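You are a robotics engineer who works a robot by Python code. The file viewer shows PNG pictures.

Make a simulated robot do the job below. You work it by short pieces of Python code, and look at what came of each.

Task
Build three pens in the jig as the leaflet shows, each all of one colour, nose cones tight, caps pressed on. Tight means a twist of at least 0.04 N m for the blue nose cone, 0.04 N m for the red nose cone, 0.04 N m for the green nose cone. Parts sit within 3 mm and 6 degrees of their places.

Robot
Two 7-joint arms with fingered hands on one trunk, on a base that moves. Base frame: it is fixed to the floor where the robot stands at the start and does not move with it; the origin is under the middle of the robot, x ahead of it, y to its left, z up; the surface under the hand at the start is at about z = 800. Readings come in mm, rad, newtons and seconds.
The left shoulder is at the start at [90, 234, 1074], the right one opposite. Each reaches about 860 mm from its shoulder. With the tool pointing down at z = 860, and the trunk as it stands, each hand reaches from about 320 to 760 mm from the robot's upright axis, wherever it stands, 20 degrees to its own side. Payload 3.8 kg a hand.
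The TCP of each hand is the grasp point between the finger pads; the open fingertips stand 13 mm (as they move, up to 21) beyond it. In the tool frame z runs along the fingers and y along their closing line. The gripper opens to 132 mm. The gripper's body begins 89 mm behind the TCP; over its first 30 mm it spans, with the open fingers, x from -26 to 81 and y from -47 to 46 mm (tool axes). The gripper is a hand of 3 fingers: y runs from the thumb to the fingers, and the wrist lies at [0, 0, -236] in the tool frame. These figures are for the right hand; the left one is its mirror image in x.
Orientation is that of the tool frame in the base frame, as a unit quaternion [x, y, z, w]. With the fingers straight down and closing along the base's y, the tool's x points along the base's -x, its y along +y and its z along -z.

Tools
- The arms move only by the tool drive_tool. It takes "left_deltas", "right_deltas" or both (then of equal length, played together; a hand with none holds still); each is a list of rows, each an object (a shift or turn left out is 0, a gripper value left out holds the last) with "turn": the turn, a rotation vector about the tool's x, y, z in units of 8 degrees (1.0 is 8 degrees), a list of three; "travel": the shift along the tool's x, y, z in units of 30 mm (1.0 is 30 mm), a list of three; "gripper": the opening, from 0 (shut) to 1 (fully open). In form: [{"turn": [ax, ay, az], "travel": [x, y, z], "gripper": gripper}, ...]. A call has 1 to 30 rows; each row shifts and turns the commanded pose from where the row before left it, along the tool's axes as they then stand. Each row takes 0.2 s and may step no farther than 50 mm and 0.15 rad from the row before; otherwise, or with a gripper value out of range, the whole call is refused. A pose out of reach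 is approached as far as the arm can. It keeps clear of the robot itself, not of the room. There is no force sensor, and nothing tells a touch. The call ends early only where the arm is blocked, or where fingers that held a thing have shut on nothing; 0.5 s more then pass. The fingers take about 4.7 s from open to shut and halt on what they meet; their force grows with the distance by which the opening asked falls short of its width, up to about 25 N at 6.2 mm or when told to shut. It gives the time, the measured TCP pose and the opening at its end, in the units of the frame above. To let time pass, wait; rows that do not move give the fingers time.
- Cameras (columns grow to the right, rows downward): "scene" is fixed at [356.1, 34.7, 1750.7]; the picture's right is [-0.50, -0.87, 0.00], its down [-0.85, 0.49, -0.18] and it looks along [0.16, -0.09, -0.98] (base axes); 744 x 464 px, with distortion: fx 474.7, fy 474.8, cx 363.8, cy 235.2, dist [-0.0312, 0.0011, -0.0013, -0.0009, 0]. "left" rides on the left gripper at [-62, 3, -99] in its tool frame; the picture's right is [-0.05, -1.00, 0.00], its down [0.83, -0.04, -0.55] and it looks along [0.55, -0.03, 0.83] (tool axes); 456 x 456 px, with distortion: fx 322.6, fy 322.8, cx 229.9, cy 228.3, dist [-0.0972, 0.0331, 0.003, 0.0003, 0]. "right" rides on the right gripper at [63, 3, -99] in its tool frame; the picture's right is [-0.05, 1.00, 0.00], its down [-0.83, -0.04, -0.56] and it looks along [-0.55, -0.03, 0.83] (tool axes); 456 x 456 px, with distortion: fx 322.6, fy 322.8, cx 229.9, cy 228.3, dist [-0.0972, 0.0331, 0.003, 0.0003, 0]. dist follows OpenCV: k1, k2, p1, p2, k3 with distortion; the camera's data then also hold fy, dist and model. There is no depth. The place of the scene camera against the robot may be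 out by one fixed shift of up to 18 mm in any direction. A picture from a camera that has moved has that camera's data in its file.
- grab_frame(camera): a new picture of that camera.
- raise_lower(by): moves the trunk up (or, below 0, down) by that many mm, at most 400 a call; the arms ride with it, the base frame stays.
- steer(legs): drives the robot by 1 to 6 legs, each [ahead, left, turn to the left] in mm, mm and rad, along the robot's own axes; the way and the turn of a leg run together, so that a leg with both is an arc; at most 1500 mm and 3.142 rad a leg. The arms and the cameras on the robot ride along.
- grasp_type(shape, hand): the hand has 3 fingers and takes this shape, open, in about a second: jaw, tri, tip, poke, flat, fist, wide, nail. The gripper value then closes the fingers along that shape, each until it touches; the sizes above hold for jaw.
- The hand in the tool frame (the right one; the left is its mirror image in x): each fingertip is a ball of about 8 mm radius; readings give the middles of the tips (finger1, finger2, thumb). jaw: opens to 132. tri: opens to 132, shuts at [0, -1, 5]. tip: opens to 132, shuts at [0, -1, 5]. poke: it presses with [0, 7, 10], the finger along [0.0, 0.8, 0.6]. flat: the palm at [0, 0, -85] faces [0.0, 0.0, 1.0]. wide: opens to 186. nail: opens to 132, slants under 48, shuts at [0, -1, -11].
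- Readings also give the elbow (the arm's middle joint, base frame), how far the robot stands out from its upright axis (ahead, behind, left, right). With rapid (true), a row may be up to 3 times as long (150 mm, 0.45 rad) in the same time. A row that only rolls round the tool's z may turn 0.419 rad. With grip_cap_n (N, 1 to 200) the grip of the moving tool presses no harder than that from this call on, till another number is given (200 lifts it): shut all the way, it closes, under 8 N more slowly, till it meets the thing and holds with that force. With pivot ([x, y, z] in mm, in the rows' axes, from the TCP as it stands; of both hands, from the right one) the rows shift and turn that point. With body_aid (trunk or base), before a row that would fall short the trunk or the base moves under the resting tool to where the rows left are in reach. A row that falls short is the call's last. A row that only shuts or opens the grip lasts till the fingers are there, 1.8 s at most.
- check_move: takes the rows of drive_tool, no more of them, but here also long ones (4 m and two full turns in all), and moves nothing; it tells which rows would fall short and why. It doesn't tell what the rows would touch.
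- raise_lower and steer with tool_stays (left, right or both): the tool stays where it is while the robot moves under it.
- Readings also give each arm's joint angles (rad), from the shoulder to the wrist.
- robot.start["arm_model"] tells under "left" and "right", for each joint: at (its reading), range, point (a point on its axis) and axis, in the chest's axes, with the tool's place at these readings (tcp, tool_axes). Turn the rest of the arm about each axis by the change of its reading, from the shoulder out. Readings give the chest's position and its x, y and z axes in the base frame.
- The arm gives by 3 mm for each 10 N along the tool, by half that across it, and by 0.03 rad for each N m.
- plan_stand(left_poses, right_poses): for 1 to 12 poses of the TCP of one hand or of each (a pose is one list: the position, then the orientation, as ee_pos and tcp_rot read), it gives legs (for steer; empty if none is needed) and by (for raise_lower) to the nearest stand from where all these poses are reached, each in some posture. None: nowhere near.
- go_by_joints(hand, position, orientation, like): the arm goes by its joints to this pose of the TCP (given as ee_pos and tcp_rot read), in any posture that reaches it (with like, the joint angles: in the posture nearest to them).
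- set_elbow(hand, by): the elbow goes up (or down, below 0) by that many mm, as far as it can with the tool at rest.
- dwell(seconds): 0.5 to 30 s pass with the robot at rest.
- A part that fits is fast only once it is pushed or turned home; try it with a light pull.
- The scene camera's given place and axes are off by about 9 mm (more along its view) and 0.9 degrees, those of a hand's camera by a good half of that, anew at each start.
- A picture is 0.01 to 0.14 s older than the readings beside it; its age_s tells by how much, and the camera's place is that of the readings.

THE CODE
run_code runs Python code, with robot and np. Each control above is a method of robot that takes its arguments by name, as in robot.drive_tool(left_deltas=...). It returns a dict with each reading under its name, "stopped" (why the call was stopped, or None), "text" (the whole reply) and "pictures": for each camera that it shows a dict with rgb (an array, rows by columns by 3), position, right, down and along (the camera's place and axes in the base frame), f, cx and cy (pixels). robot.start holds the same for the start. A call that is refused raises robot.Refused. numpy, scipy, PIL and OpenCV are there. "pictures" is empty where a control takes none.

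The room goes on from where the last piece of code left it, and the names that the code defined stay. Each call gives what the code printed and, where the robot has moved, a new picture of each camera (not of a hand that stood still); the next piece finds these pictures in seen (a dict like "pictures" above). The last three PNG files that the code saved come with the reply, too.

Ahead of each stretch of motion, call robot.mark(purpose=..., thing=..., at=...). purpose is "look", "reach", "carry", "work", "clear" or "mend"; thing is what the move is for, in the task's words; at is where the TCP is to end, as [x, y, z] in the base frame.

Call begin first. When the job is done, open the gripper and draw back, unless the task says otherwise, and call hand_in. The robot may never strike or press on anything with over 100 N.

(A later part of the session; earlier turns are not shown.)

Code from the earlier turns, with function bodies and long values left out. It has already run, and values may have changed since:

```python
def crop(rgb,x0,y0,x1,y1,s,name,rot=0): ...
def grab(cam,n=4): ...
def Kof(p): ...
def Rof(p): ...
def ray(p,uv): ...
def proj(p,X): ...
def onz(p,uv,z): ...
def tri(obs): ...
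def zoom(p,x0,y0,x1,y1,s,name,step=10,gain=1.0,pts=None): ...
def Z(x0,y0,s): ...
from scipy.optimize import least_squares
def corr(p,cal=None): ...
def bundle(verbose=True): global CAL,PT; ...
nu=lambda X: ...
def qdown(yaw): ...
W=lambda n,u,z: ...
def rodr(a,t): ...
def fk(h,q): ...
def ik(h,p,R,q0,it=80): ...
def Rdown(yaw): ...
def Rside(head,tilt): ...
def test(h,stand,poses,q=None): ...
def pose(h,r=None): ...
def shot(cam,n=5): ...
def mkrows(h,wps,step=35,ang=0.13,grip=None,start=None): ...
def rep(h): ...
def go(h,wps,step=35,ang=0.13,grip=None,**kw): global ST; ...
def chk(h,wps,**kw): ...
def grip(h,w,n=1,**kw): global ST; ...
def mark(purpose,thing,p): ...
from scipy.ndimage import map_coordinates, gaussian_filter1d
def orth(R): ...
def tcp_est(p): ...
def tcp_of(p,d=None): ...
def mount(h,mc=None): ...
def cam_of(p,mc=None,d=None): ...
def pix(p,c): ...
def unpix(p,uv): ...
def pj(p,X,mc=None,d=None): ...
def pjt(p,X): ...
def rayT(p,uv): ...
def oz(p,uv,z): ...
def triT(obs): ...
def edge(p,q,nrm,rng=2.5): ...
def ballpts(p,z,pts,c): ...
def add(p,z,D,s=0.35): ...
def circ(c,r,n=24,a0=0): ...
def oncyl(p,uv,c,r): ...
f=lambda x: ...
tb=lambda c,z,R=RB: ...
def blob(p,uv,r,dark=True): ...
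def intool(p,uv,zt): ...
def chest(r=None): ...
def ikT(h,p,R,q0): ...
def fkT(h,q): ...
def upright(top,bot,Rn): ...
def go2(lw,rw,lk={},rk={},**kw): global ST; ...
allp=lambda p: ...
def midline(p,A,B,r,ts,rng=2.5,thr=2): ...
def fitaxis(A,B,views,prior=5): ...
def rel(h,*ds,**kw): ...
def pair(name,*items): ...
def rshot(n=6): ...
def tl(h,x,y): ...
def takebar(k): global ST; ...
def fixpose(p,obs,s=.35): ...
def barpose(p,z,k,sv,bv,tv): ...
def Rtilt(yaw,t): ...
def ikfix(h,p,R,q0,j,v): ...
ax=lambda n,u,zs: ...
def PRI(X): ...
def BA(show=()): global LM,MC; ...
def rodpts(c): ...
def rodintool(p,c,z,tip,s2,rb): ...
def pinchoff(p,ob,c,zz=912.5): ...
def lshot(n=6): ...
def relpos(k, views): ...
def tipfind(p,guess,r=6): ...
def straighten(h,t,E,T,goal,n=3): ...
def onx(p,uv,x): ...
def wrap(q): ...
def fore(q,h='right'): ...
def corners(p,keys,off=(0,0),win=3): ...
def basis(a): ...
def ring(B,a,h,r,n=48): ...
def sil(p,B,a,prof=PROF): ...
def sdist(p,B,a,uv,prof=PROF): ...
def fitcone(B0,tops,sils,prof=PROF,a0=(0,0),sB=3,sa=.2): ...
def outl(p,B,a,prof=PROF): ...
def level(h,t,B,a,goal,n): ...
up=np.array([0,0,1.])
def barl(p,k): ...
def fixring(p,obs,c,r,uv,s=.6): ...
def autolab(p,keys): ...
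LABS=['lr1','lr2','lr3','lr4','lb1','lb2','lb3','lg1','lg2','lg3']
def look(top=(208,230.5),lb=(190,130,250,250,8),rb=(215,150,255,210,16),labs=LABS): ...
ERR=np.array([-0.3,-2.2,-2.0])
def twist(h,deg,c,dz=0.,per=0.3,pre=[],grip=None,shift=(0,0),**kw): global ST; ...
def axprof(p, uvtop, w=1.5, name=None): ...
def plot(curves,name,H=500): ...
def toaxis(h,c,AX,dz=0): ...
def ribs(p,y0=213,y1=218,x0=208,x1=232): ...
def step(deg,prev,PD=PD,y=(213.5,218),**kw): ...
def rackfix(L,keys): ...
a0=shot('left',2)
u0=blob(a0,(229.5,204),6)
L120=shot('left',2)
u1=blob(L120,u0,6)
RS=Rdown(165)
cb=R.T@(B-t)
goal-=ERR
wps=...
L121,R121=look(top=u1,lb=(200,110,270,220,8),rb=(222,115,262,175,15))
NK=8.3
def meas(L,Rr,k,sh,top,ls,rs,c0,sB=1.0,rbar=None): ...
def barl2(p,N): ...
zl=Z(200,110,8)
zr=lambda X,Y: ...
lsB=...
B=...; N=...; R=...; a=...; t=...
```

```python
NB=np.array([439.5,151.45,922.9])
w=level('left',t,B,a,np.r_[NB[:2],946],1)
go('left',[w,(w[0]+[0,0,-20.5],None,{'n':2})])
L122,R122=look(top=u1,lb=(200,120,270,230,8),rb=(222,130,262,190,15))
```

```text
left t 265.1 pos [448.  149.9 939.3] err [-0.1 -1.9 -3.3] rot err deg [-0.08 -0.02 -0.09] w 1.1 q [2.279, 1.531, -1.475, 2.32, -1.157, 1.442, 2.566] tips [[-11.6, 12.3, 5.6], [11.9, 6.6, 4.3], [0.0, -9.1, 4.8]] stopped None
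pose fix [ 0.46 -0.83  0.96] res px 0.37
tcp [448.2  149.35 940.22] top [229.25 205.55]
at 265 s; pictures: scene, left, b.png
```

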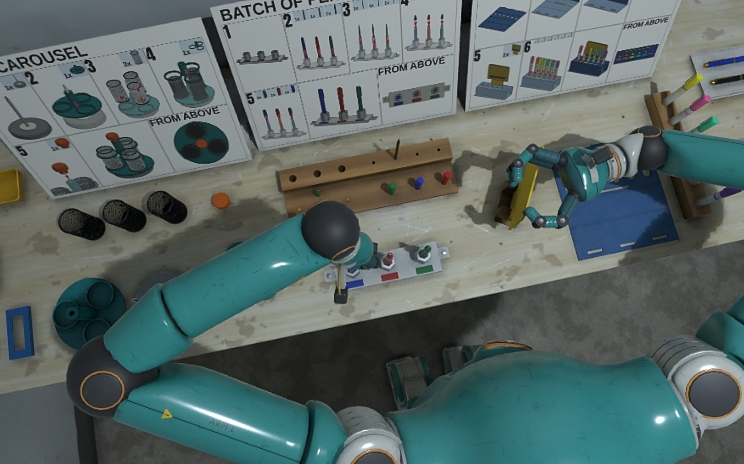

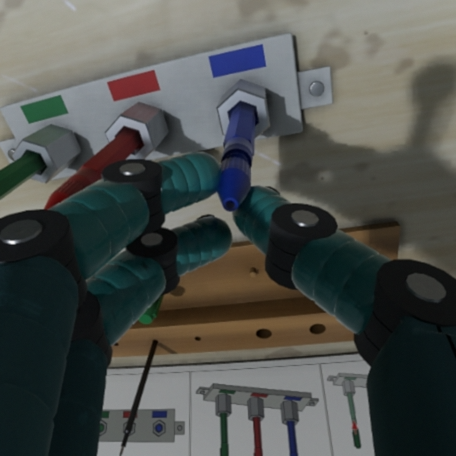

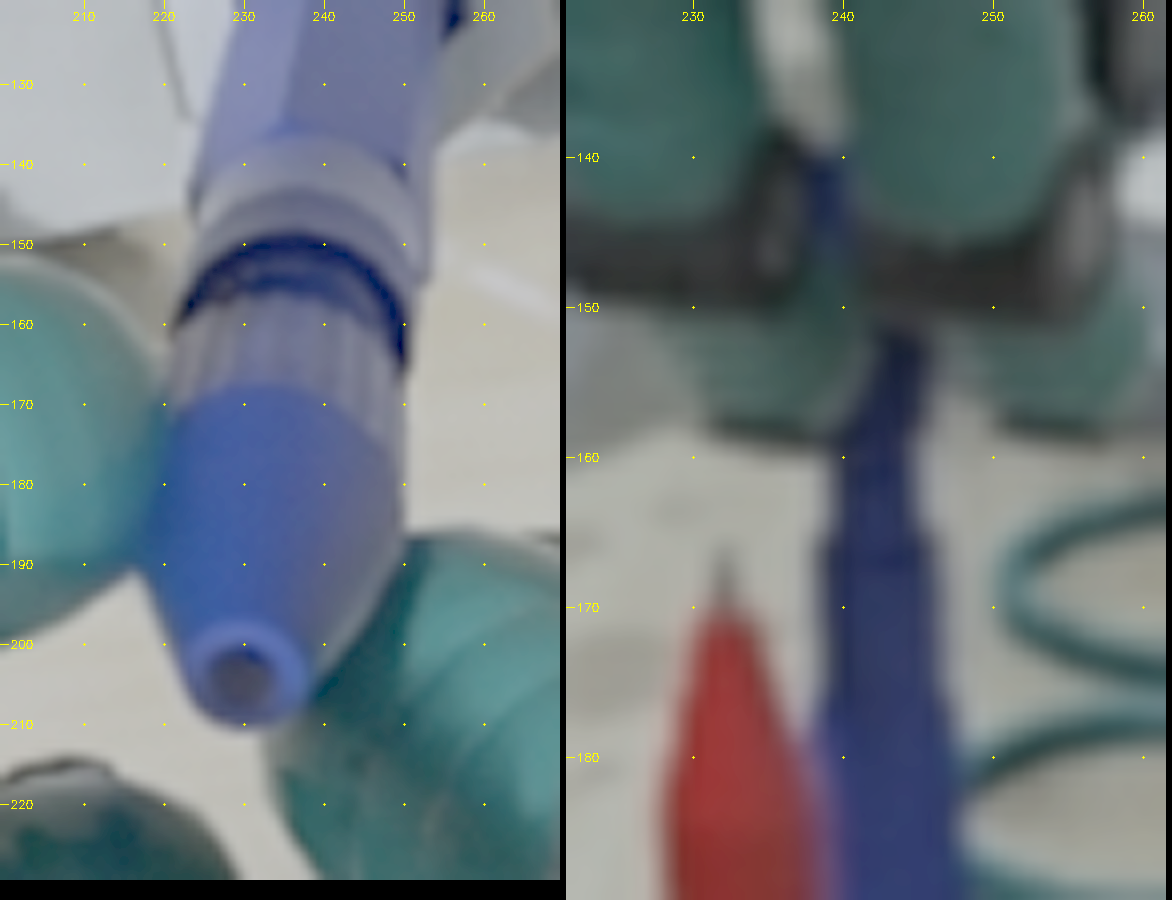

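```python
zl=Z(200,120,8);zr=lambda X,Y:Z(222,130,15)(X-566,Y)
t,R,B,a,N=meas(L122,R122,'topB',[zl(174,320),zl(195,275),zl(240,240),zl(295,231),zl(350,248),zl(393,290),zl(411,345)],(229.7,204.2),lsB,[zr(933,350),zr(933,395)],(-9.4,-1,16),rbar=[zr(817,570),zr(817,620),zr(945,570),zr(947,620)])
pair('b.png',(L122,200,120,270,230,8,{'gain':2.0,'pts':np.vstack([outl(L122,B,a),barl2(L122,N)])}),(R122,222,130,262,190,15,{'gain':1.6,'pts':np.vstack([outl(R122,B,a),barl2(R122,N)])}))
g=R122['rgb'].astype(float)[...,0]
def xedge(g,y,x0,x1):
    xs=np.arange(x0,x1,.02);v=map_coordinates(g,[np.full_like(xs,y),xs],order=3);m=(v[:20].mean()+v[-20:].mean())/2;return xs[np.argmin(abs(v-m))]
print([(y,round(xedge(g,y,243,249.5),2)) for y in (153,154,155,156,157,161,162,163,167,168,169,170)])
```

```text
pose fix [ 0.46 -0.83  0.96] res px 0.37
tcp [448.2  149.35 940.22] neck [439.44 151.29 922.89] res 1.6
B [438.91 151.68 924.46] lean deg [-0.5  0.1] sd [0.24 0.12 0.66] [0.5 0.3] res 1.29
tool [-9.5  -0.96 15.77] [-0.013  0.072 -0.997] offset [-0.53  0.39  1.57]
[(153, np.float64(245.66)), (154, np.float64(245.7)), (155, np.float64(245.42)), (156, np.float64(245.38)), (157, np.float64(245.52)), (161, np.float64(245.0)), (162, np.float64(245.1)), (163, np.float64(245.16)), (167, np.float64(246.26)), (168, np.float64(246.38)), (169, np.float64(246.48)), (170, np.float64(246.5))]
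at 265 s; pictures: b.png
```

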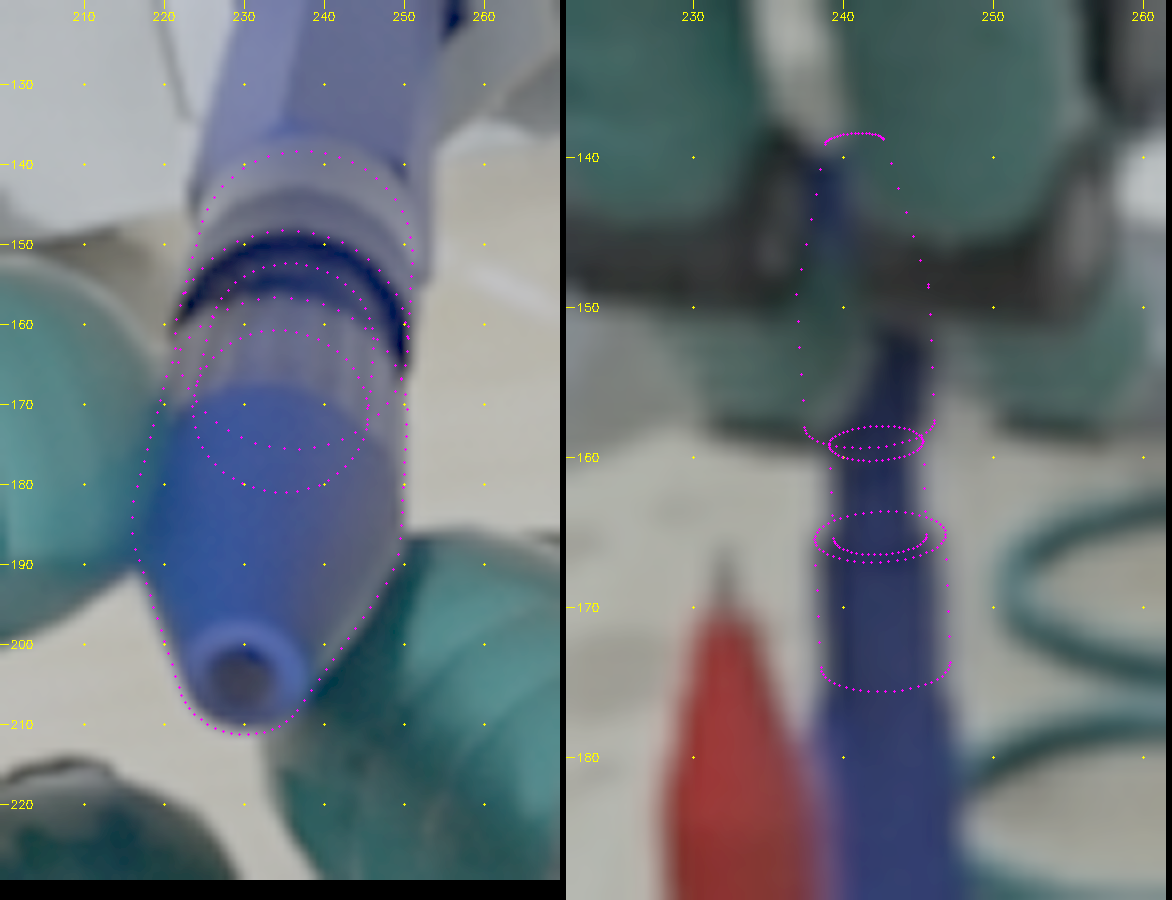

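```python
rel('left',(0.3,-0.2,-0.6,1),(0,0,-2.9,2))
L123,R123=look(top=u1,lb=(200,120,270,230,8),rb=(222,130,262,190,15))
```

```text
left t 266.1 pos [447.5 150.1 938. ] err [-0.8 -1.6 -1.1] rot err deg [-0.08 -0.02 -0.09] w 1.4 q [2.272, 1.529, -1.477, 2.323, -1.164, 1.436, 2.569] tips [[-11.6, 12.3, 5.6], [11.9, 6.6, 4.3], [0.0, -9.1, 4.8]] stopped None
pose fix [ 0.01 -1.34  0.28] res px 0.47
tcp [448.2  148.78 938.17] top [228.17 206.23]
at 266 s; pictures: scene, b.png
```

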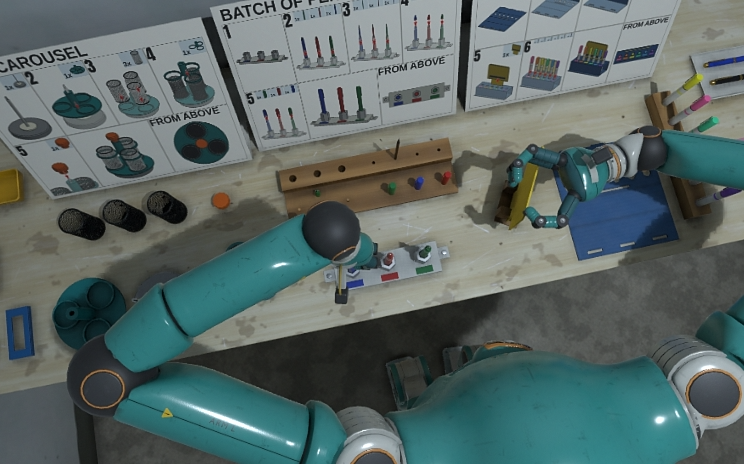

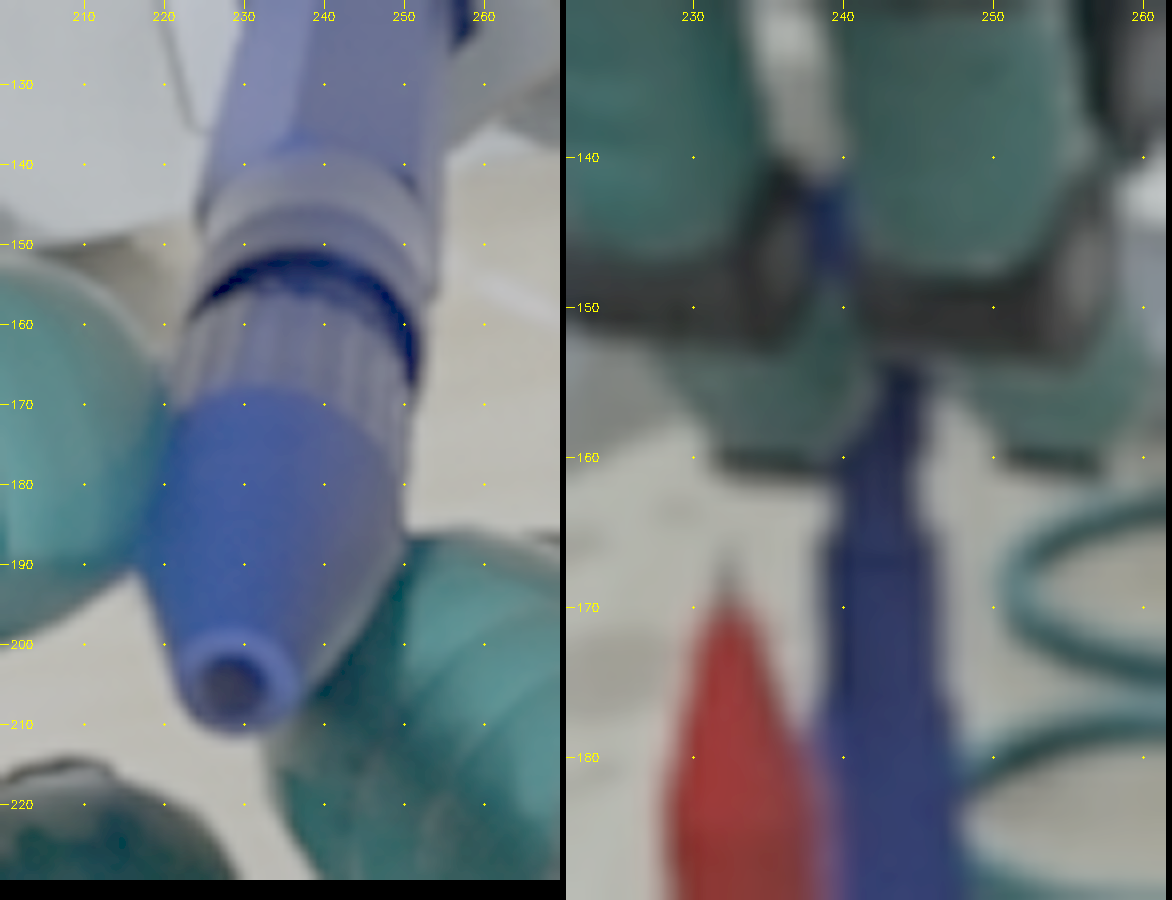

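```python
rel('left',(0.6,0.1,1.2,1))
L124,R124=look(top=u1,lb=(200,120,270,230,8),rb=(222,130,262,190,15))
g=R124['rgb'].astype(float)[...,0]
print([(y,round(xedge(g,y,243,249.5),2)) for y in (155,156,157,158,161,162,163,167,168,169,170)])
```

```text
left t 266.4 pos [448.6 149.8 939.6] err [-0.3 -1.9 -0.7] rot err deg [-0.08 -0.02 -0.09] w 1.4 q [2.274, 1.527, -1.475, 2.318, -1.162, 1.44, 2.567] tips [[-11.6, 12.3, 5.6], [11.9, 6.6, 4.3], [0.0, -9.1, 4.8]] stopped None
pose fix [-0.15 -0.99 -0.12] res px 0.51
tcp [448.52 148.91 938.5 ] top [228.47 205.47]
[(155, np.float64(245.82)), (156, np.float64(245.52)), (157, np.float64(245.58)), (158, np.float64(245.82)), (161, np.float64(245.46)), (162, np.float64(245.44)), (163, np.float64(245.46)), (167, np.float64(246.66)), (168, np.float64(246.64)), (169, np.float64(246.74)), (170, np.float64(246.82))]
at 266 s; pictures: scene, b.png
```

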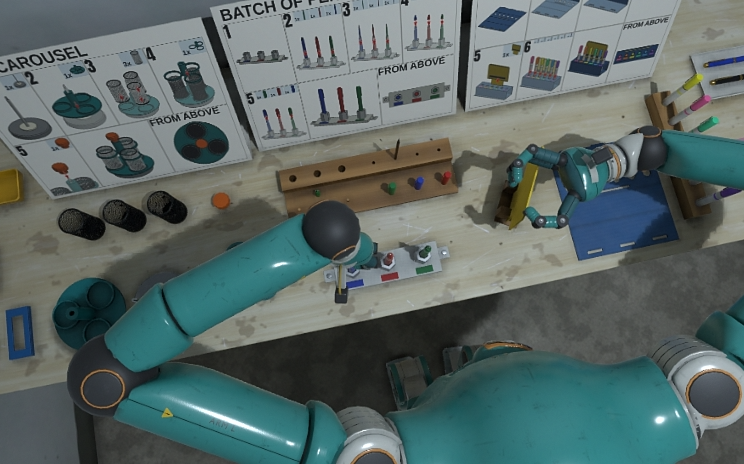

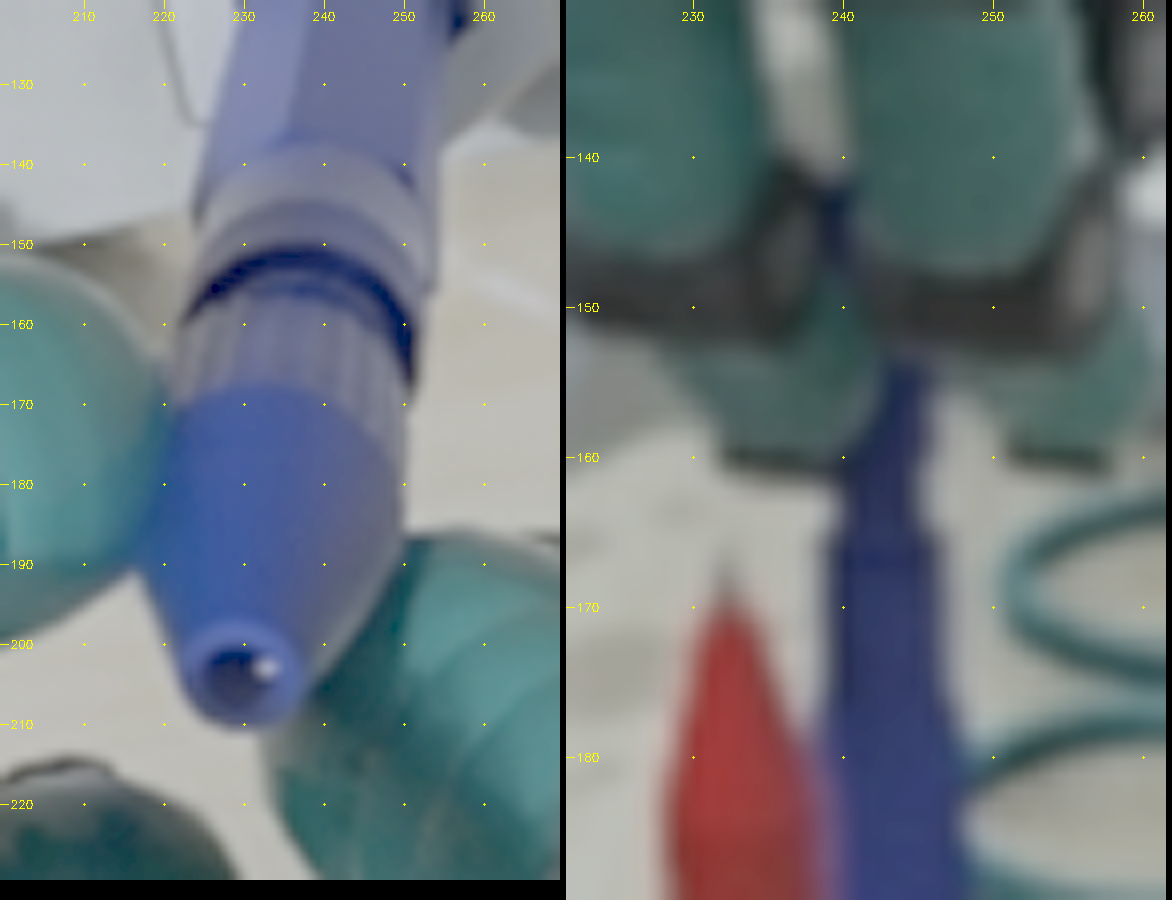

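```python
rel('left',(0.5,0.1,0.9,1))
L125,R125=look(top=u1,lb=(200,120,270,230,8),rb=(222,130,262,190,15))
g=R125['rgb'].astype(float)[...,0]
print([(y,round(xedge(g,y,243,249.5),2)) for y in (155,156,157,158,161,162,163,167,168,169,170)])
```

```text
left t 266.9 pos [450.3 149.4 939. ] err [ 0.8 -2.4 -2.2] rot err deg [-0.08 -0.02 -0.09] w 1.4 q [2.274, 1.527, -1.473, 2.313, -1.161, 1.442, 2.562] tips [[-11.6, 12.3, 5.6], [11.9, 6.6, 4.3], [0.0, -9.1, 4.8]] stopped None
pose fix [-0.01 -0.19  0.56] res px 0.45
tcp [449.96 149.48 939.67] top [228.83 205.13]
[(155, np.float64(248.3)), (156, np.float64(246.94)), (157, np.float64(246.96)), (158, np.float64(246.92)), (161, np.float64(245.2)), (162, np.float64(245.2)), (163, np.float64(245.28)), (167, np.float64(246.54)), (168, np.float64(246.56)), (169, np.float64(246.62)), (170, np.float64(246.64))]
at 267 s; pictures: scene, b.png
```

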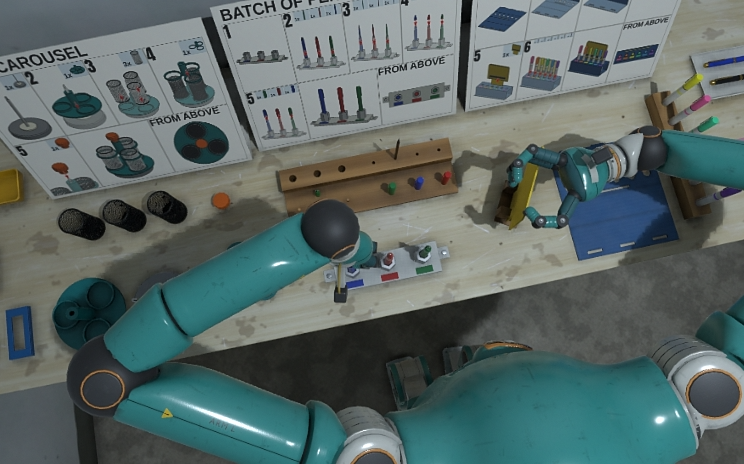

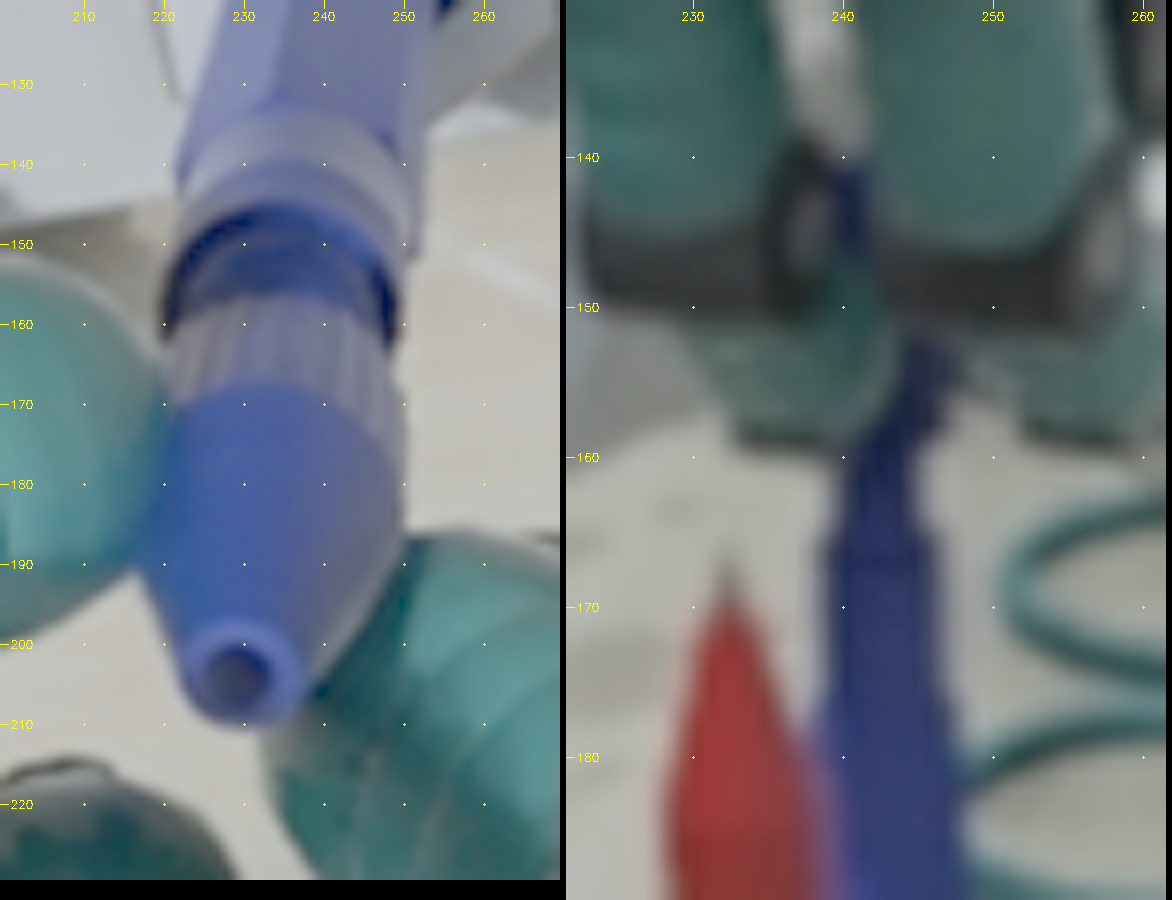

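```python
rel('left',(-0.4,-0.3,-0.4,1))
L126,R126=look(top=u1,lb=(200,120,270,230,8),rb=(222,130,262,190,15))
g=R126['rgb'].astype(float)[...,0]
print([(y,round(float(xedge(g,y,243,249.5)),2)) for y in (155,156,157,158,161,162,163,167,168,169,170)])
```

```text
left t 267.4 pos [449.7 149.5 938.8] err [ 0.6 -2.  -2. ] rot err deg [-0.08 -0.02 -0.09] w 1.4 q [2.274, 1.524, -1.473, 2.313, -1.161, 1.442, 2.566] tips [[-11.6, 12.3, 5.6], [11.9, 6.6, 4.3], [0.0, -9.1, 4.8]] stopped None
pose fix [ 0.26 -0.44  0.55] res px 0.45
tcp [450.09 148.91 939.5 ] top [228.73 205.21]
[(155, 248.32), (156, 247.42), (157, 247.38), (158, 247.38), (161, 245.3), (162, 245.24), (163, 245.28), (167, 246.46), (168, 246.52), (169, 246.6), (170, 246.62)]
at 267 s; pictures: scene, b.png
```

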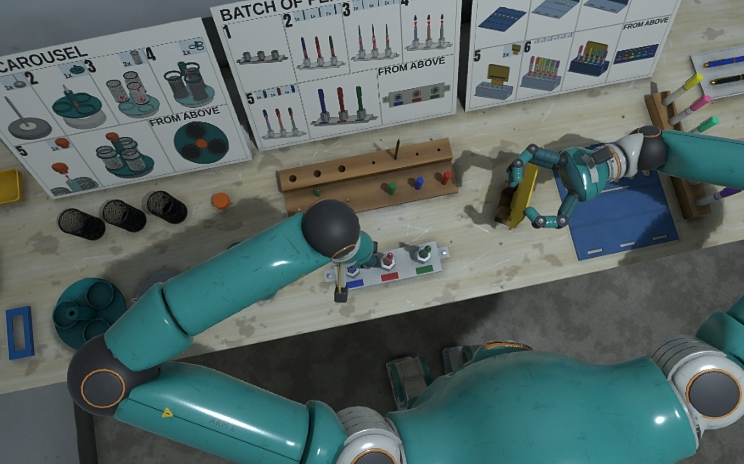

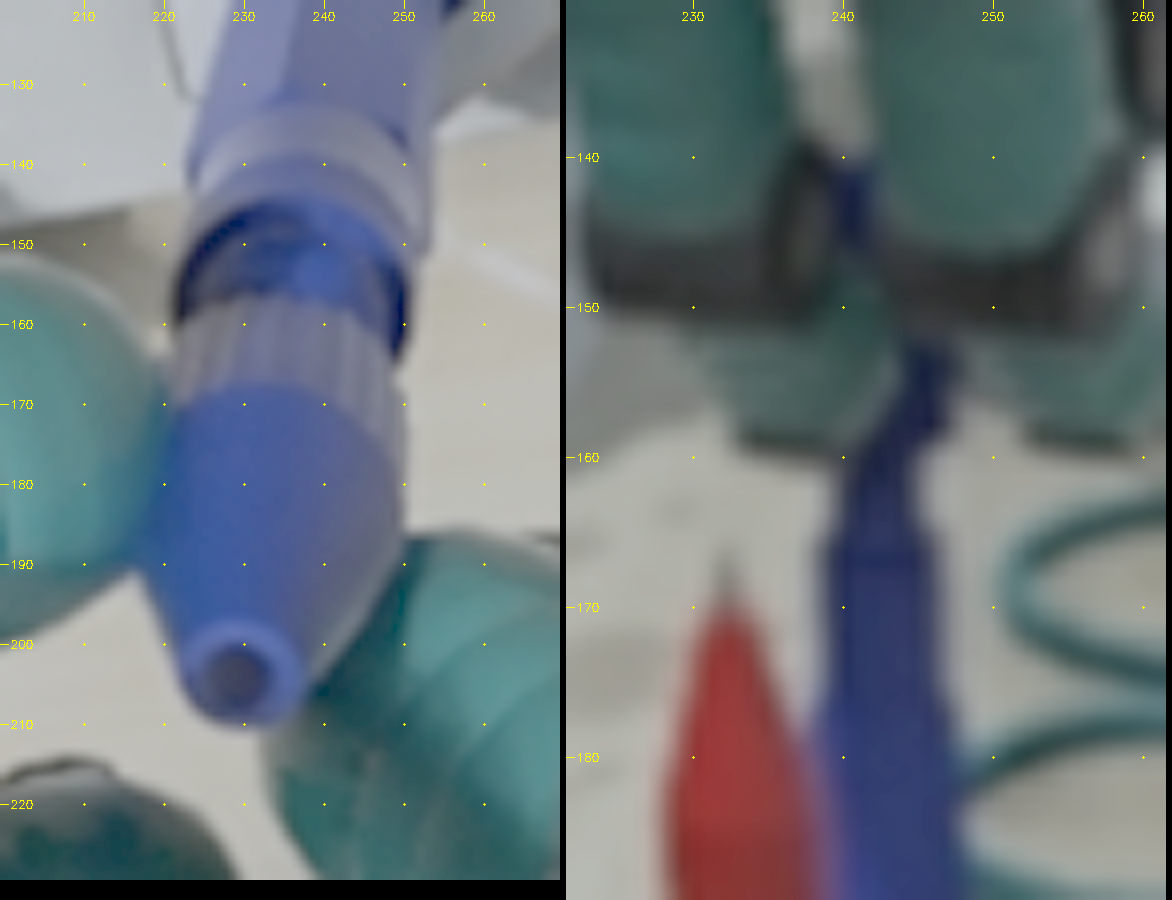

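```python
rel('left',(-0.5,0,-0.7,1))
L127,R127=look(top=u1,lb=(200,120,270,230,8),rb=(222,130,262,190,15))
g=R127['rgb'].astype(float)[...,0]
print([(y,round(float(xedge(g,y,243,249.5)),2)) for y in (155,156,157,158,161,162,163,167,168,169,170)])
```

```text
left t 267.8 pos [449.8 150.2 938.9] err [ 1.2 -1.3 -1.2] rot err deg [-0.08 -0.02 -0.09] w 1.4 q [2.274, 1.525, -1.471, 2.316, -1.161, 1.442, 2.567] tips [[-11.6, 12.3, 5.6], [11.9, 6.6, 4.3], [0.0, -9.1, 4.8]] stopped None
pose fix [-0.23 -2.02  0.69] res px 0.42
tcp [449.43 148.58 939.61] top [228.73 205.08]
[(155, 246.98), (156, 246.82), (157, 246.82), (158, 246.88), (161, 245.12), (162, 245.12), (163, 245.26), (167, 246.38), (168, 246.44), (169, 246.54), (170, 246.58)]
at 268 s; pictures: scene, b.png
```

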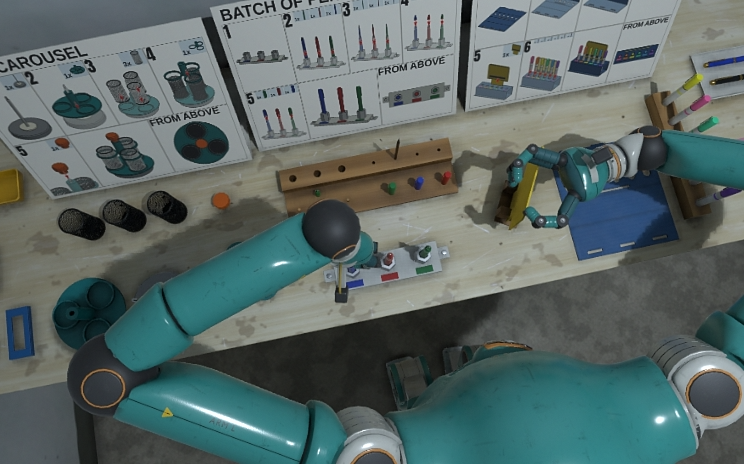

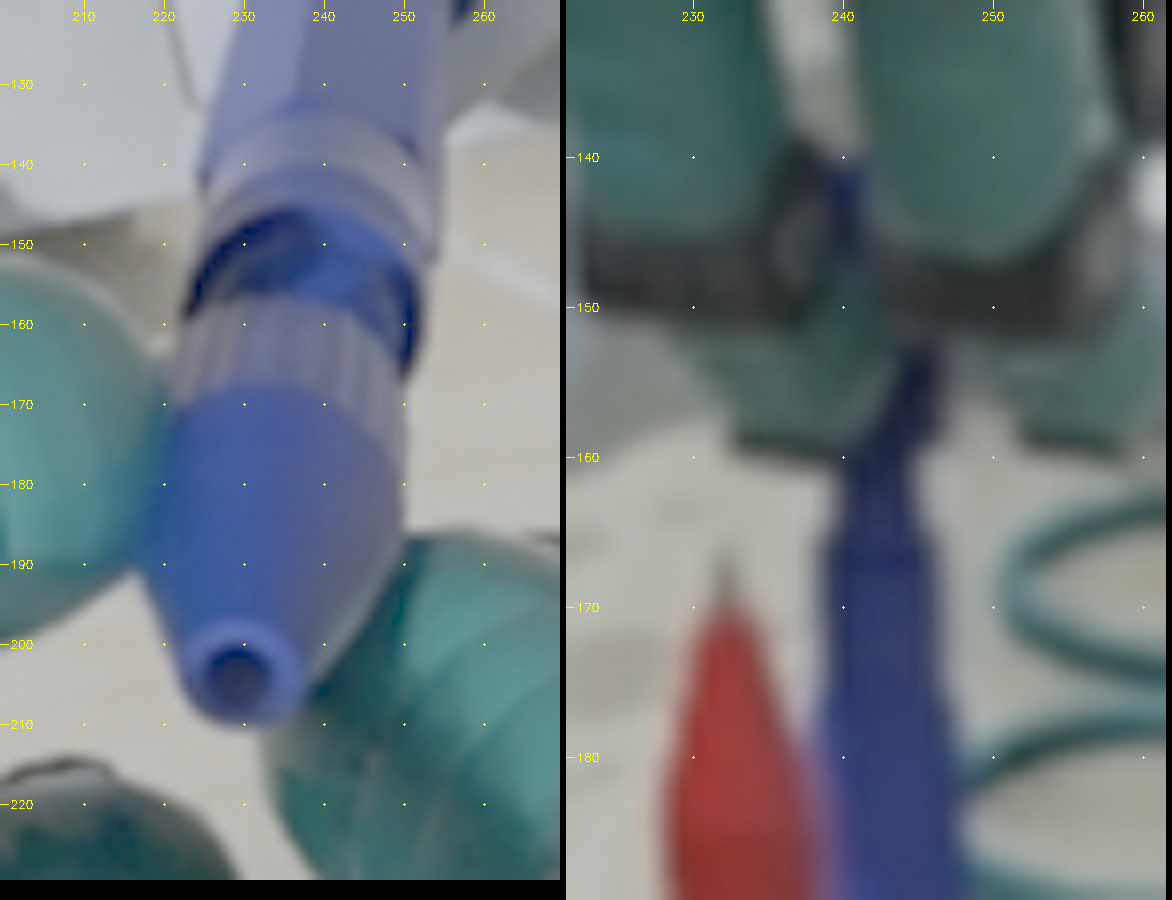

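```python
def blook():
    L,Rr=look(top=u1,lb=(200,120,270,230,8),rb=(222,130,262,190,15))
    g=Rr['rgb'].astype(float)[...,0]
    print([(y,round(float(xedge(g,y,243,249.5)),2)) for y in (155,156,157,158,159,160,161,162,163,167,168,169,170)]);return L,Rr
rel('left',(-0.1,0.1,-0.9,1))
L128,R128=blook()
```

```text
left t 268.4 pos [451.  150.1 939.2] err [ 2.5 -1.5  0. ] rot err deg [-0.08 -0.02 -0.09] w 1.4 q [2.271, 1.529, -1.473, 2.318, -1.164, 1.44, 2.566] tips [[-11.6, 12.3, 5.6], [11.9, 6.6, 4.3], [0.0, -9.1, 4.8]] stopped None
pose fix [-0.52 -1.45 -0.4 ] res px 0.46
tcp [449.2  148.92 938.47] top [228.74 205.15]
[(155, 246.8), (156, 246.46), (157, 246.52), (158, 246.62), (159, 246.6), (160, 245.96), (161, 245.26), (162, 245.1), (163, 245.16), (167, 246.44), (168, 246.5), (169, 246.56), (170, 246.62)]
at 268 s; pictures: scene, b.png
```

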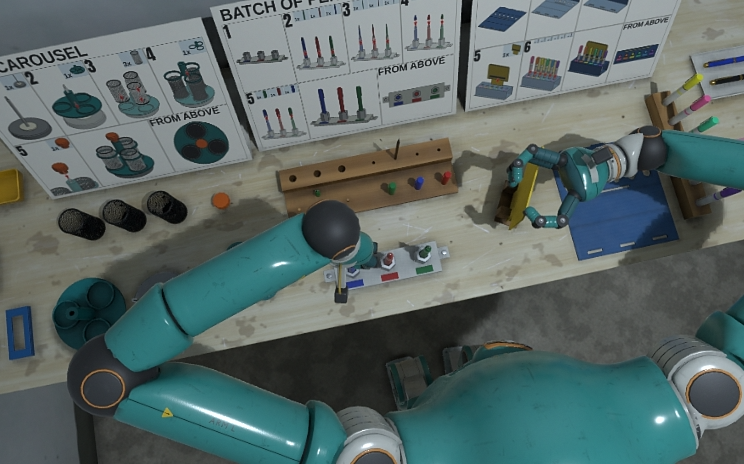

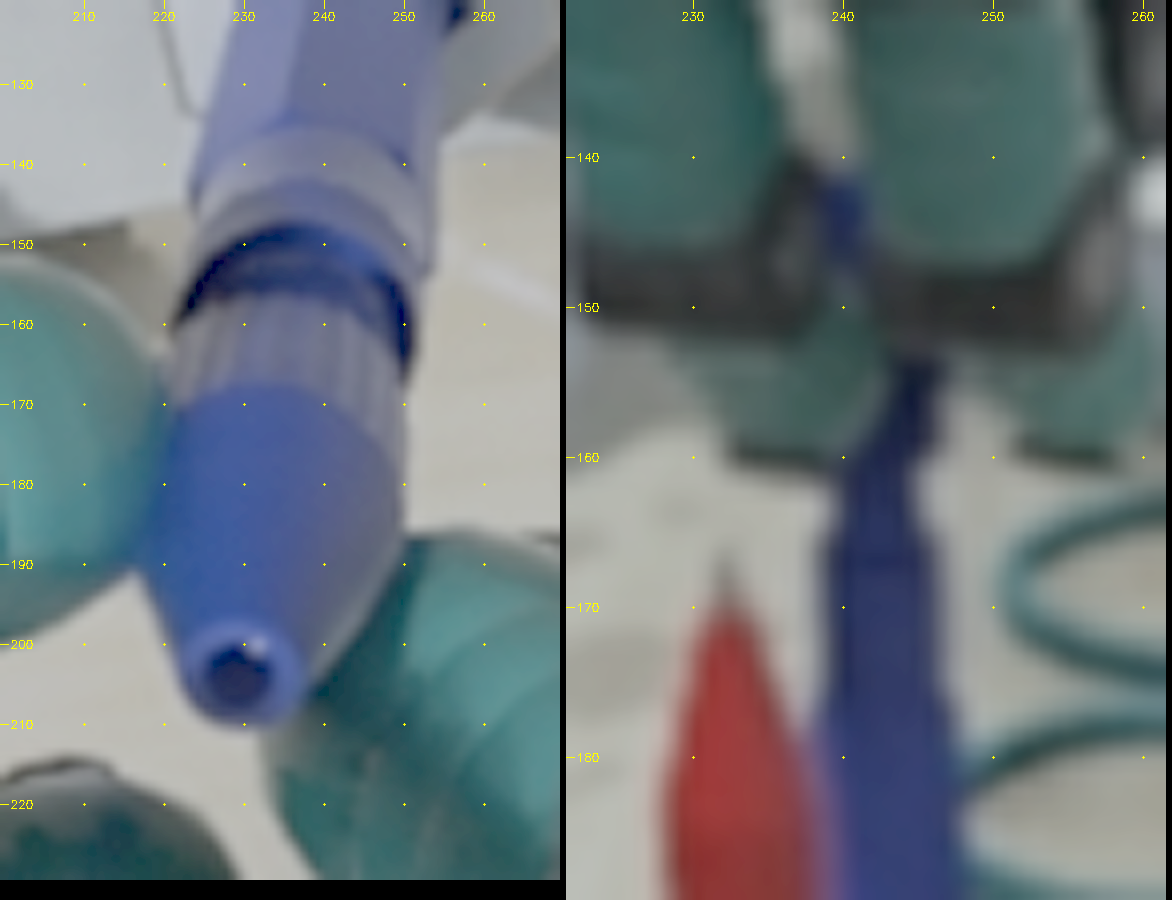

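```python
rel('left',(-0.15,0,-2.0,2))
L129,R129=blook()
```

```text
left t 269.3 pos [449.1 150.1 936.5] err [ 0.8 -1.6 -0.7] rot err deg [-0.08 -0.02 -0.09] w 1.4 q [2.265, 1.527, -1.475, 2.32, -1.169, 1.435, 2.566] tips [[-11.6, 12.3, 5.6], [11.9, 6.6, 4.3], [0.0, -9.1, 4.8]] stopped None
pose fix [ 0.67 -0.75  0.1 ] res px 0.42
tcp [449.35 149.47 935.84] top [229.2  206.72]
[(155, 246.0), (156, 246.8), (157, 246.68), (158, 246.6), (159, 246.68), (160, 246.76), (161, 246.62), (162, 245.88), (163, 245.42), (167, 246.52), (168, 246.56), (169, 246.62), (170, 246.66)]
at 269 s; pictures: scene, b.png
```

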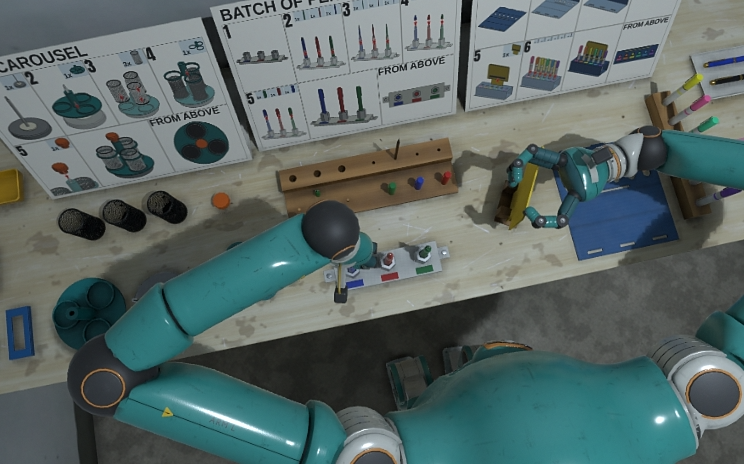

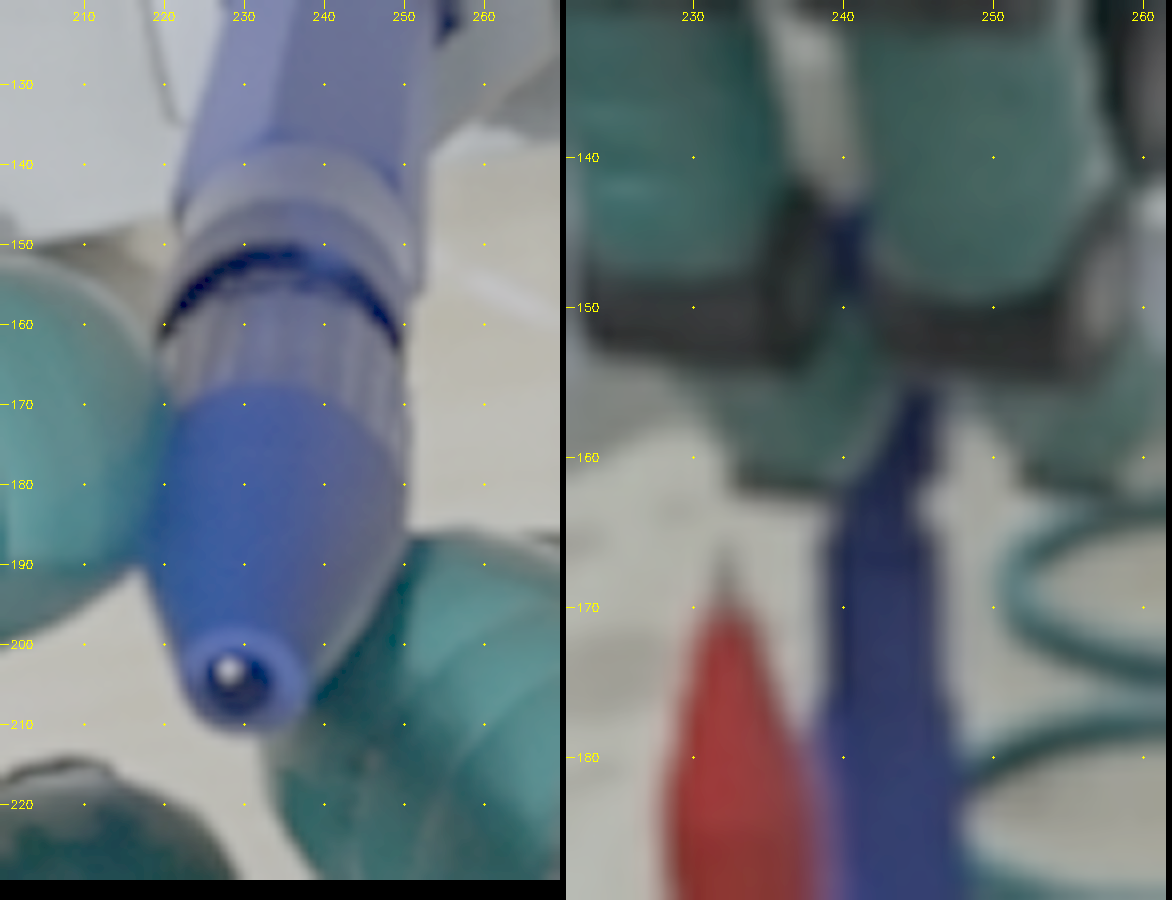

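```python
rel('left',(0,-0.2,-2.5,1))
grip('left',17,1)
RS=Rdown(175);PD=(-6.0,1.3);AX=(439.4,154.1)
g=np.r_[AX,928.8]-RS@np.r_[PD,0]
mark('work','blue nose cone',g)
go('left',[(g,RS,{'n':2})])
L130,R130=look(top=(228,222),lb=(190,130,270,250,8),rb=(222,130,262,190,15))
t,R=tcp_of(L130);print(R.T@(NB-t))
```

```text
left t 269.8 pos [447.9 150.1 933.7] err [-0.4 -1.3 -1. ] rot err deg [-0.08 -0.02 -0.09] w 1.4 q [2.262, 1.529, -1.477, 2.327, -1.175, 1.431, 2.569] tips [[-11.6, 12.3, 5.6], [11.9, 6.6, 4.3], [0.0, -9.1, 4.8]] stopped None
left t 271.1 pos [447.9 150.1 933.8] err [-0.4 -1.3 -0.9] rot err deg [-0.08 -0.02 -0.09] w 15.4 q [2.262, 1.529, -1.477, 2.327, -1.175, 1.431, 2.569] tips [[-11.5, 16.9, 6.7], [12.1, 16.1, 4.9], [-0.2, -17.6, 4.1]] stopped None
left t 272.0 pos [446.  154.  927.5] err [ 0.5 -0.9 -1.3] rot err deg [0.21 0.14 0.  ] w 16.0 q [2.278, 1.492, -1.494, 2.356, -1.222, 1.463, 2.81] tips [[-11.5, 16.9, 6.7], [12.1, 16.1, 4.9], [-0.2, -17.6, 4.1]] stopped None
nofix OpenCV(4.12.0) /io/opencv/modules/imgproc/src/cornersubpix.cpp:99: error: (-215:Assertion failed) Rect(0, 0, src.cols, src.rows).contains(cT) in function 'cornerSubPix'

tcp [445.53 153.49 927.58] top [235.37 218.94]
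[-5.82315298  2.56318498  4.68835192]
at 272 s; pictures: scene, left, b.png
```

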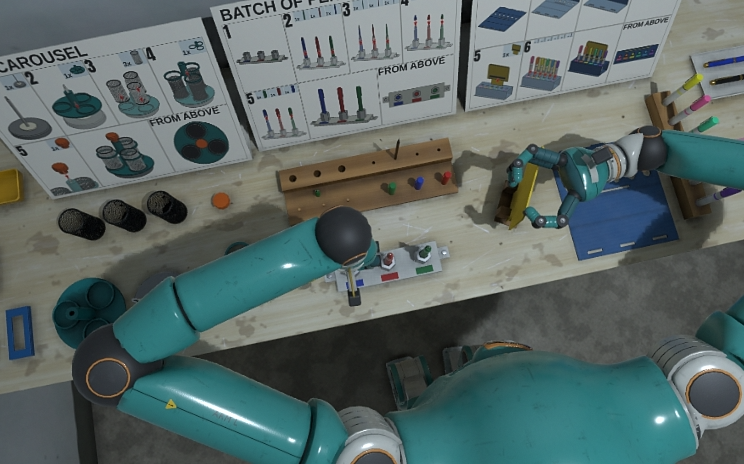

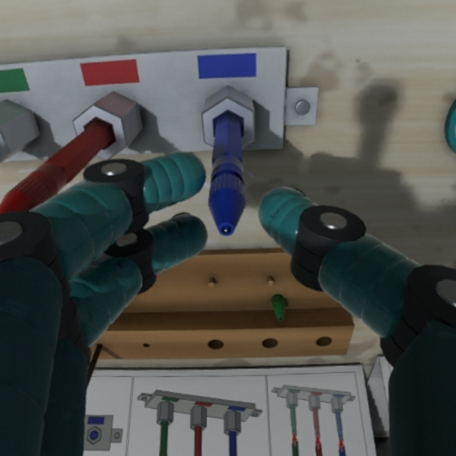

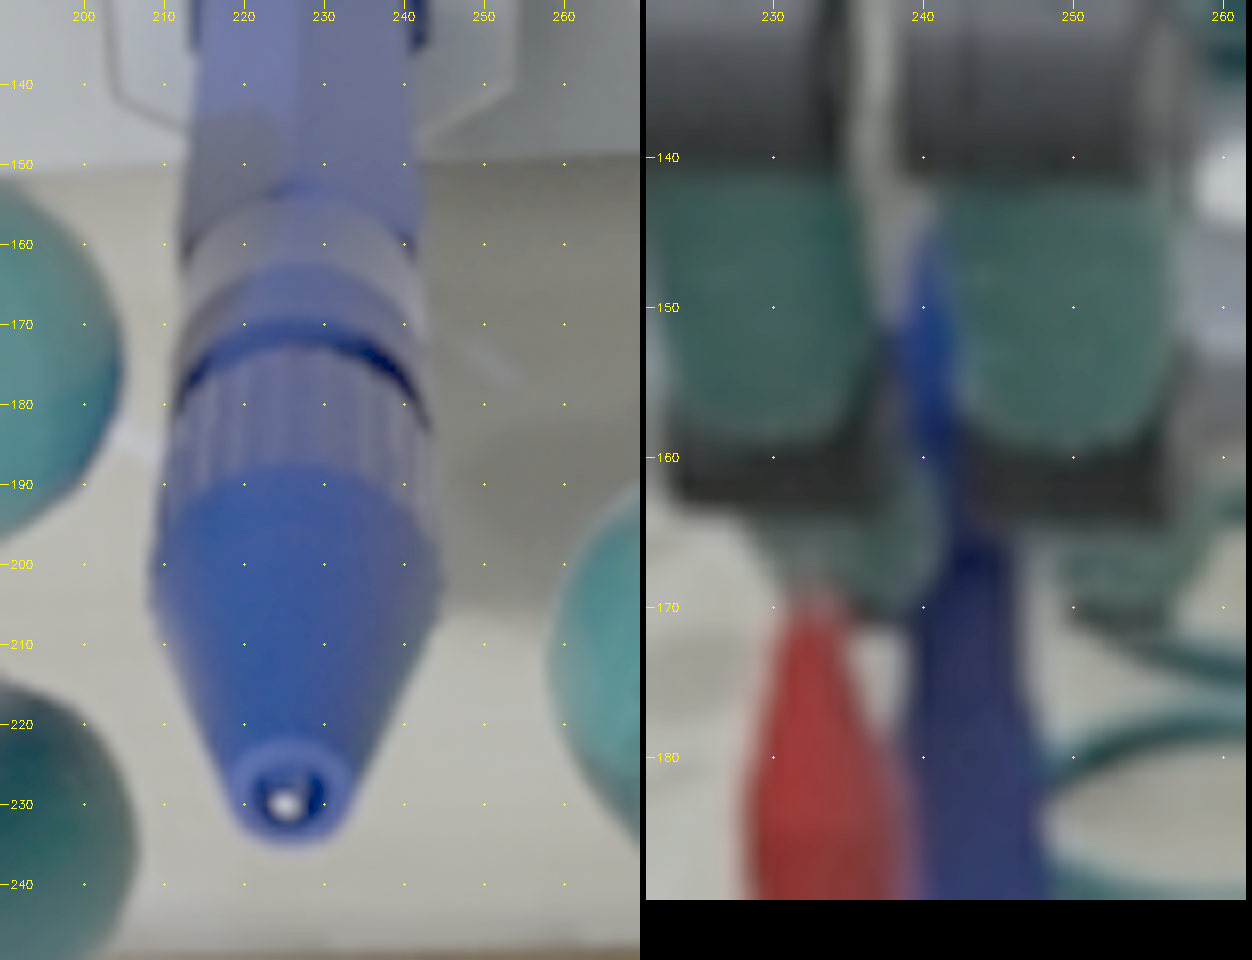

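```python
def labfix(L):
    L.pop('d',None);ks=[q for q in LABS+['lb4','lg4'] if (pj(L,LM[q])>10).all() and (pj(L,LM[q])<446).all() and pj(L,LM[q])[0,1]<150]
    fixpose(L,autolab(L,ks));return tcp_of(L)
t,R=labfix(L130);c=R.T@(NB-t);print(t,c,intool(L130,(225.8,228.5),t[2]-941.6))
if abs(c[0]+5.5+.5*c[1])<1.3:
    grip('left',0,1,grip_cap_n=10)
    L131=shot('left',6);R131=rshot(3)
    pair('b.png',(L131,190,130,270,250,8,{'gain':2.0}),(R131,222,130,262,230,9,{'gain':1.6}))
```

```text
pose fix [ 0.28 -1.09  0.14] res px 0.58
[445.81598048 152.394474   927.7213813 ] [-6.20040224  1.49375019  4.83250252] [ -5.20833822   1.6289054  -13.8786187 ]
left t 273.3 pos [446.1 154.3 927.3] err [ 0.6 -0.5 -1.5] rot err deg [0.09 0.24 0.  ] w 0.0 q [2.276, 1.494, -1.494, 2.354, -1.222, 1.461, 2.806] tips [[-11.3, 12.2, 6.1], [11.5, 2.8, 1.6], [0.2, -8.0, 4.0]] stopped None
at 273 s; pictures: scene, left, b.png
```

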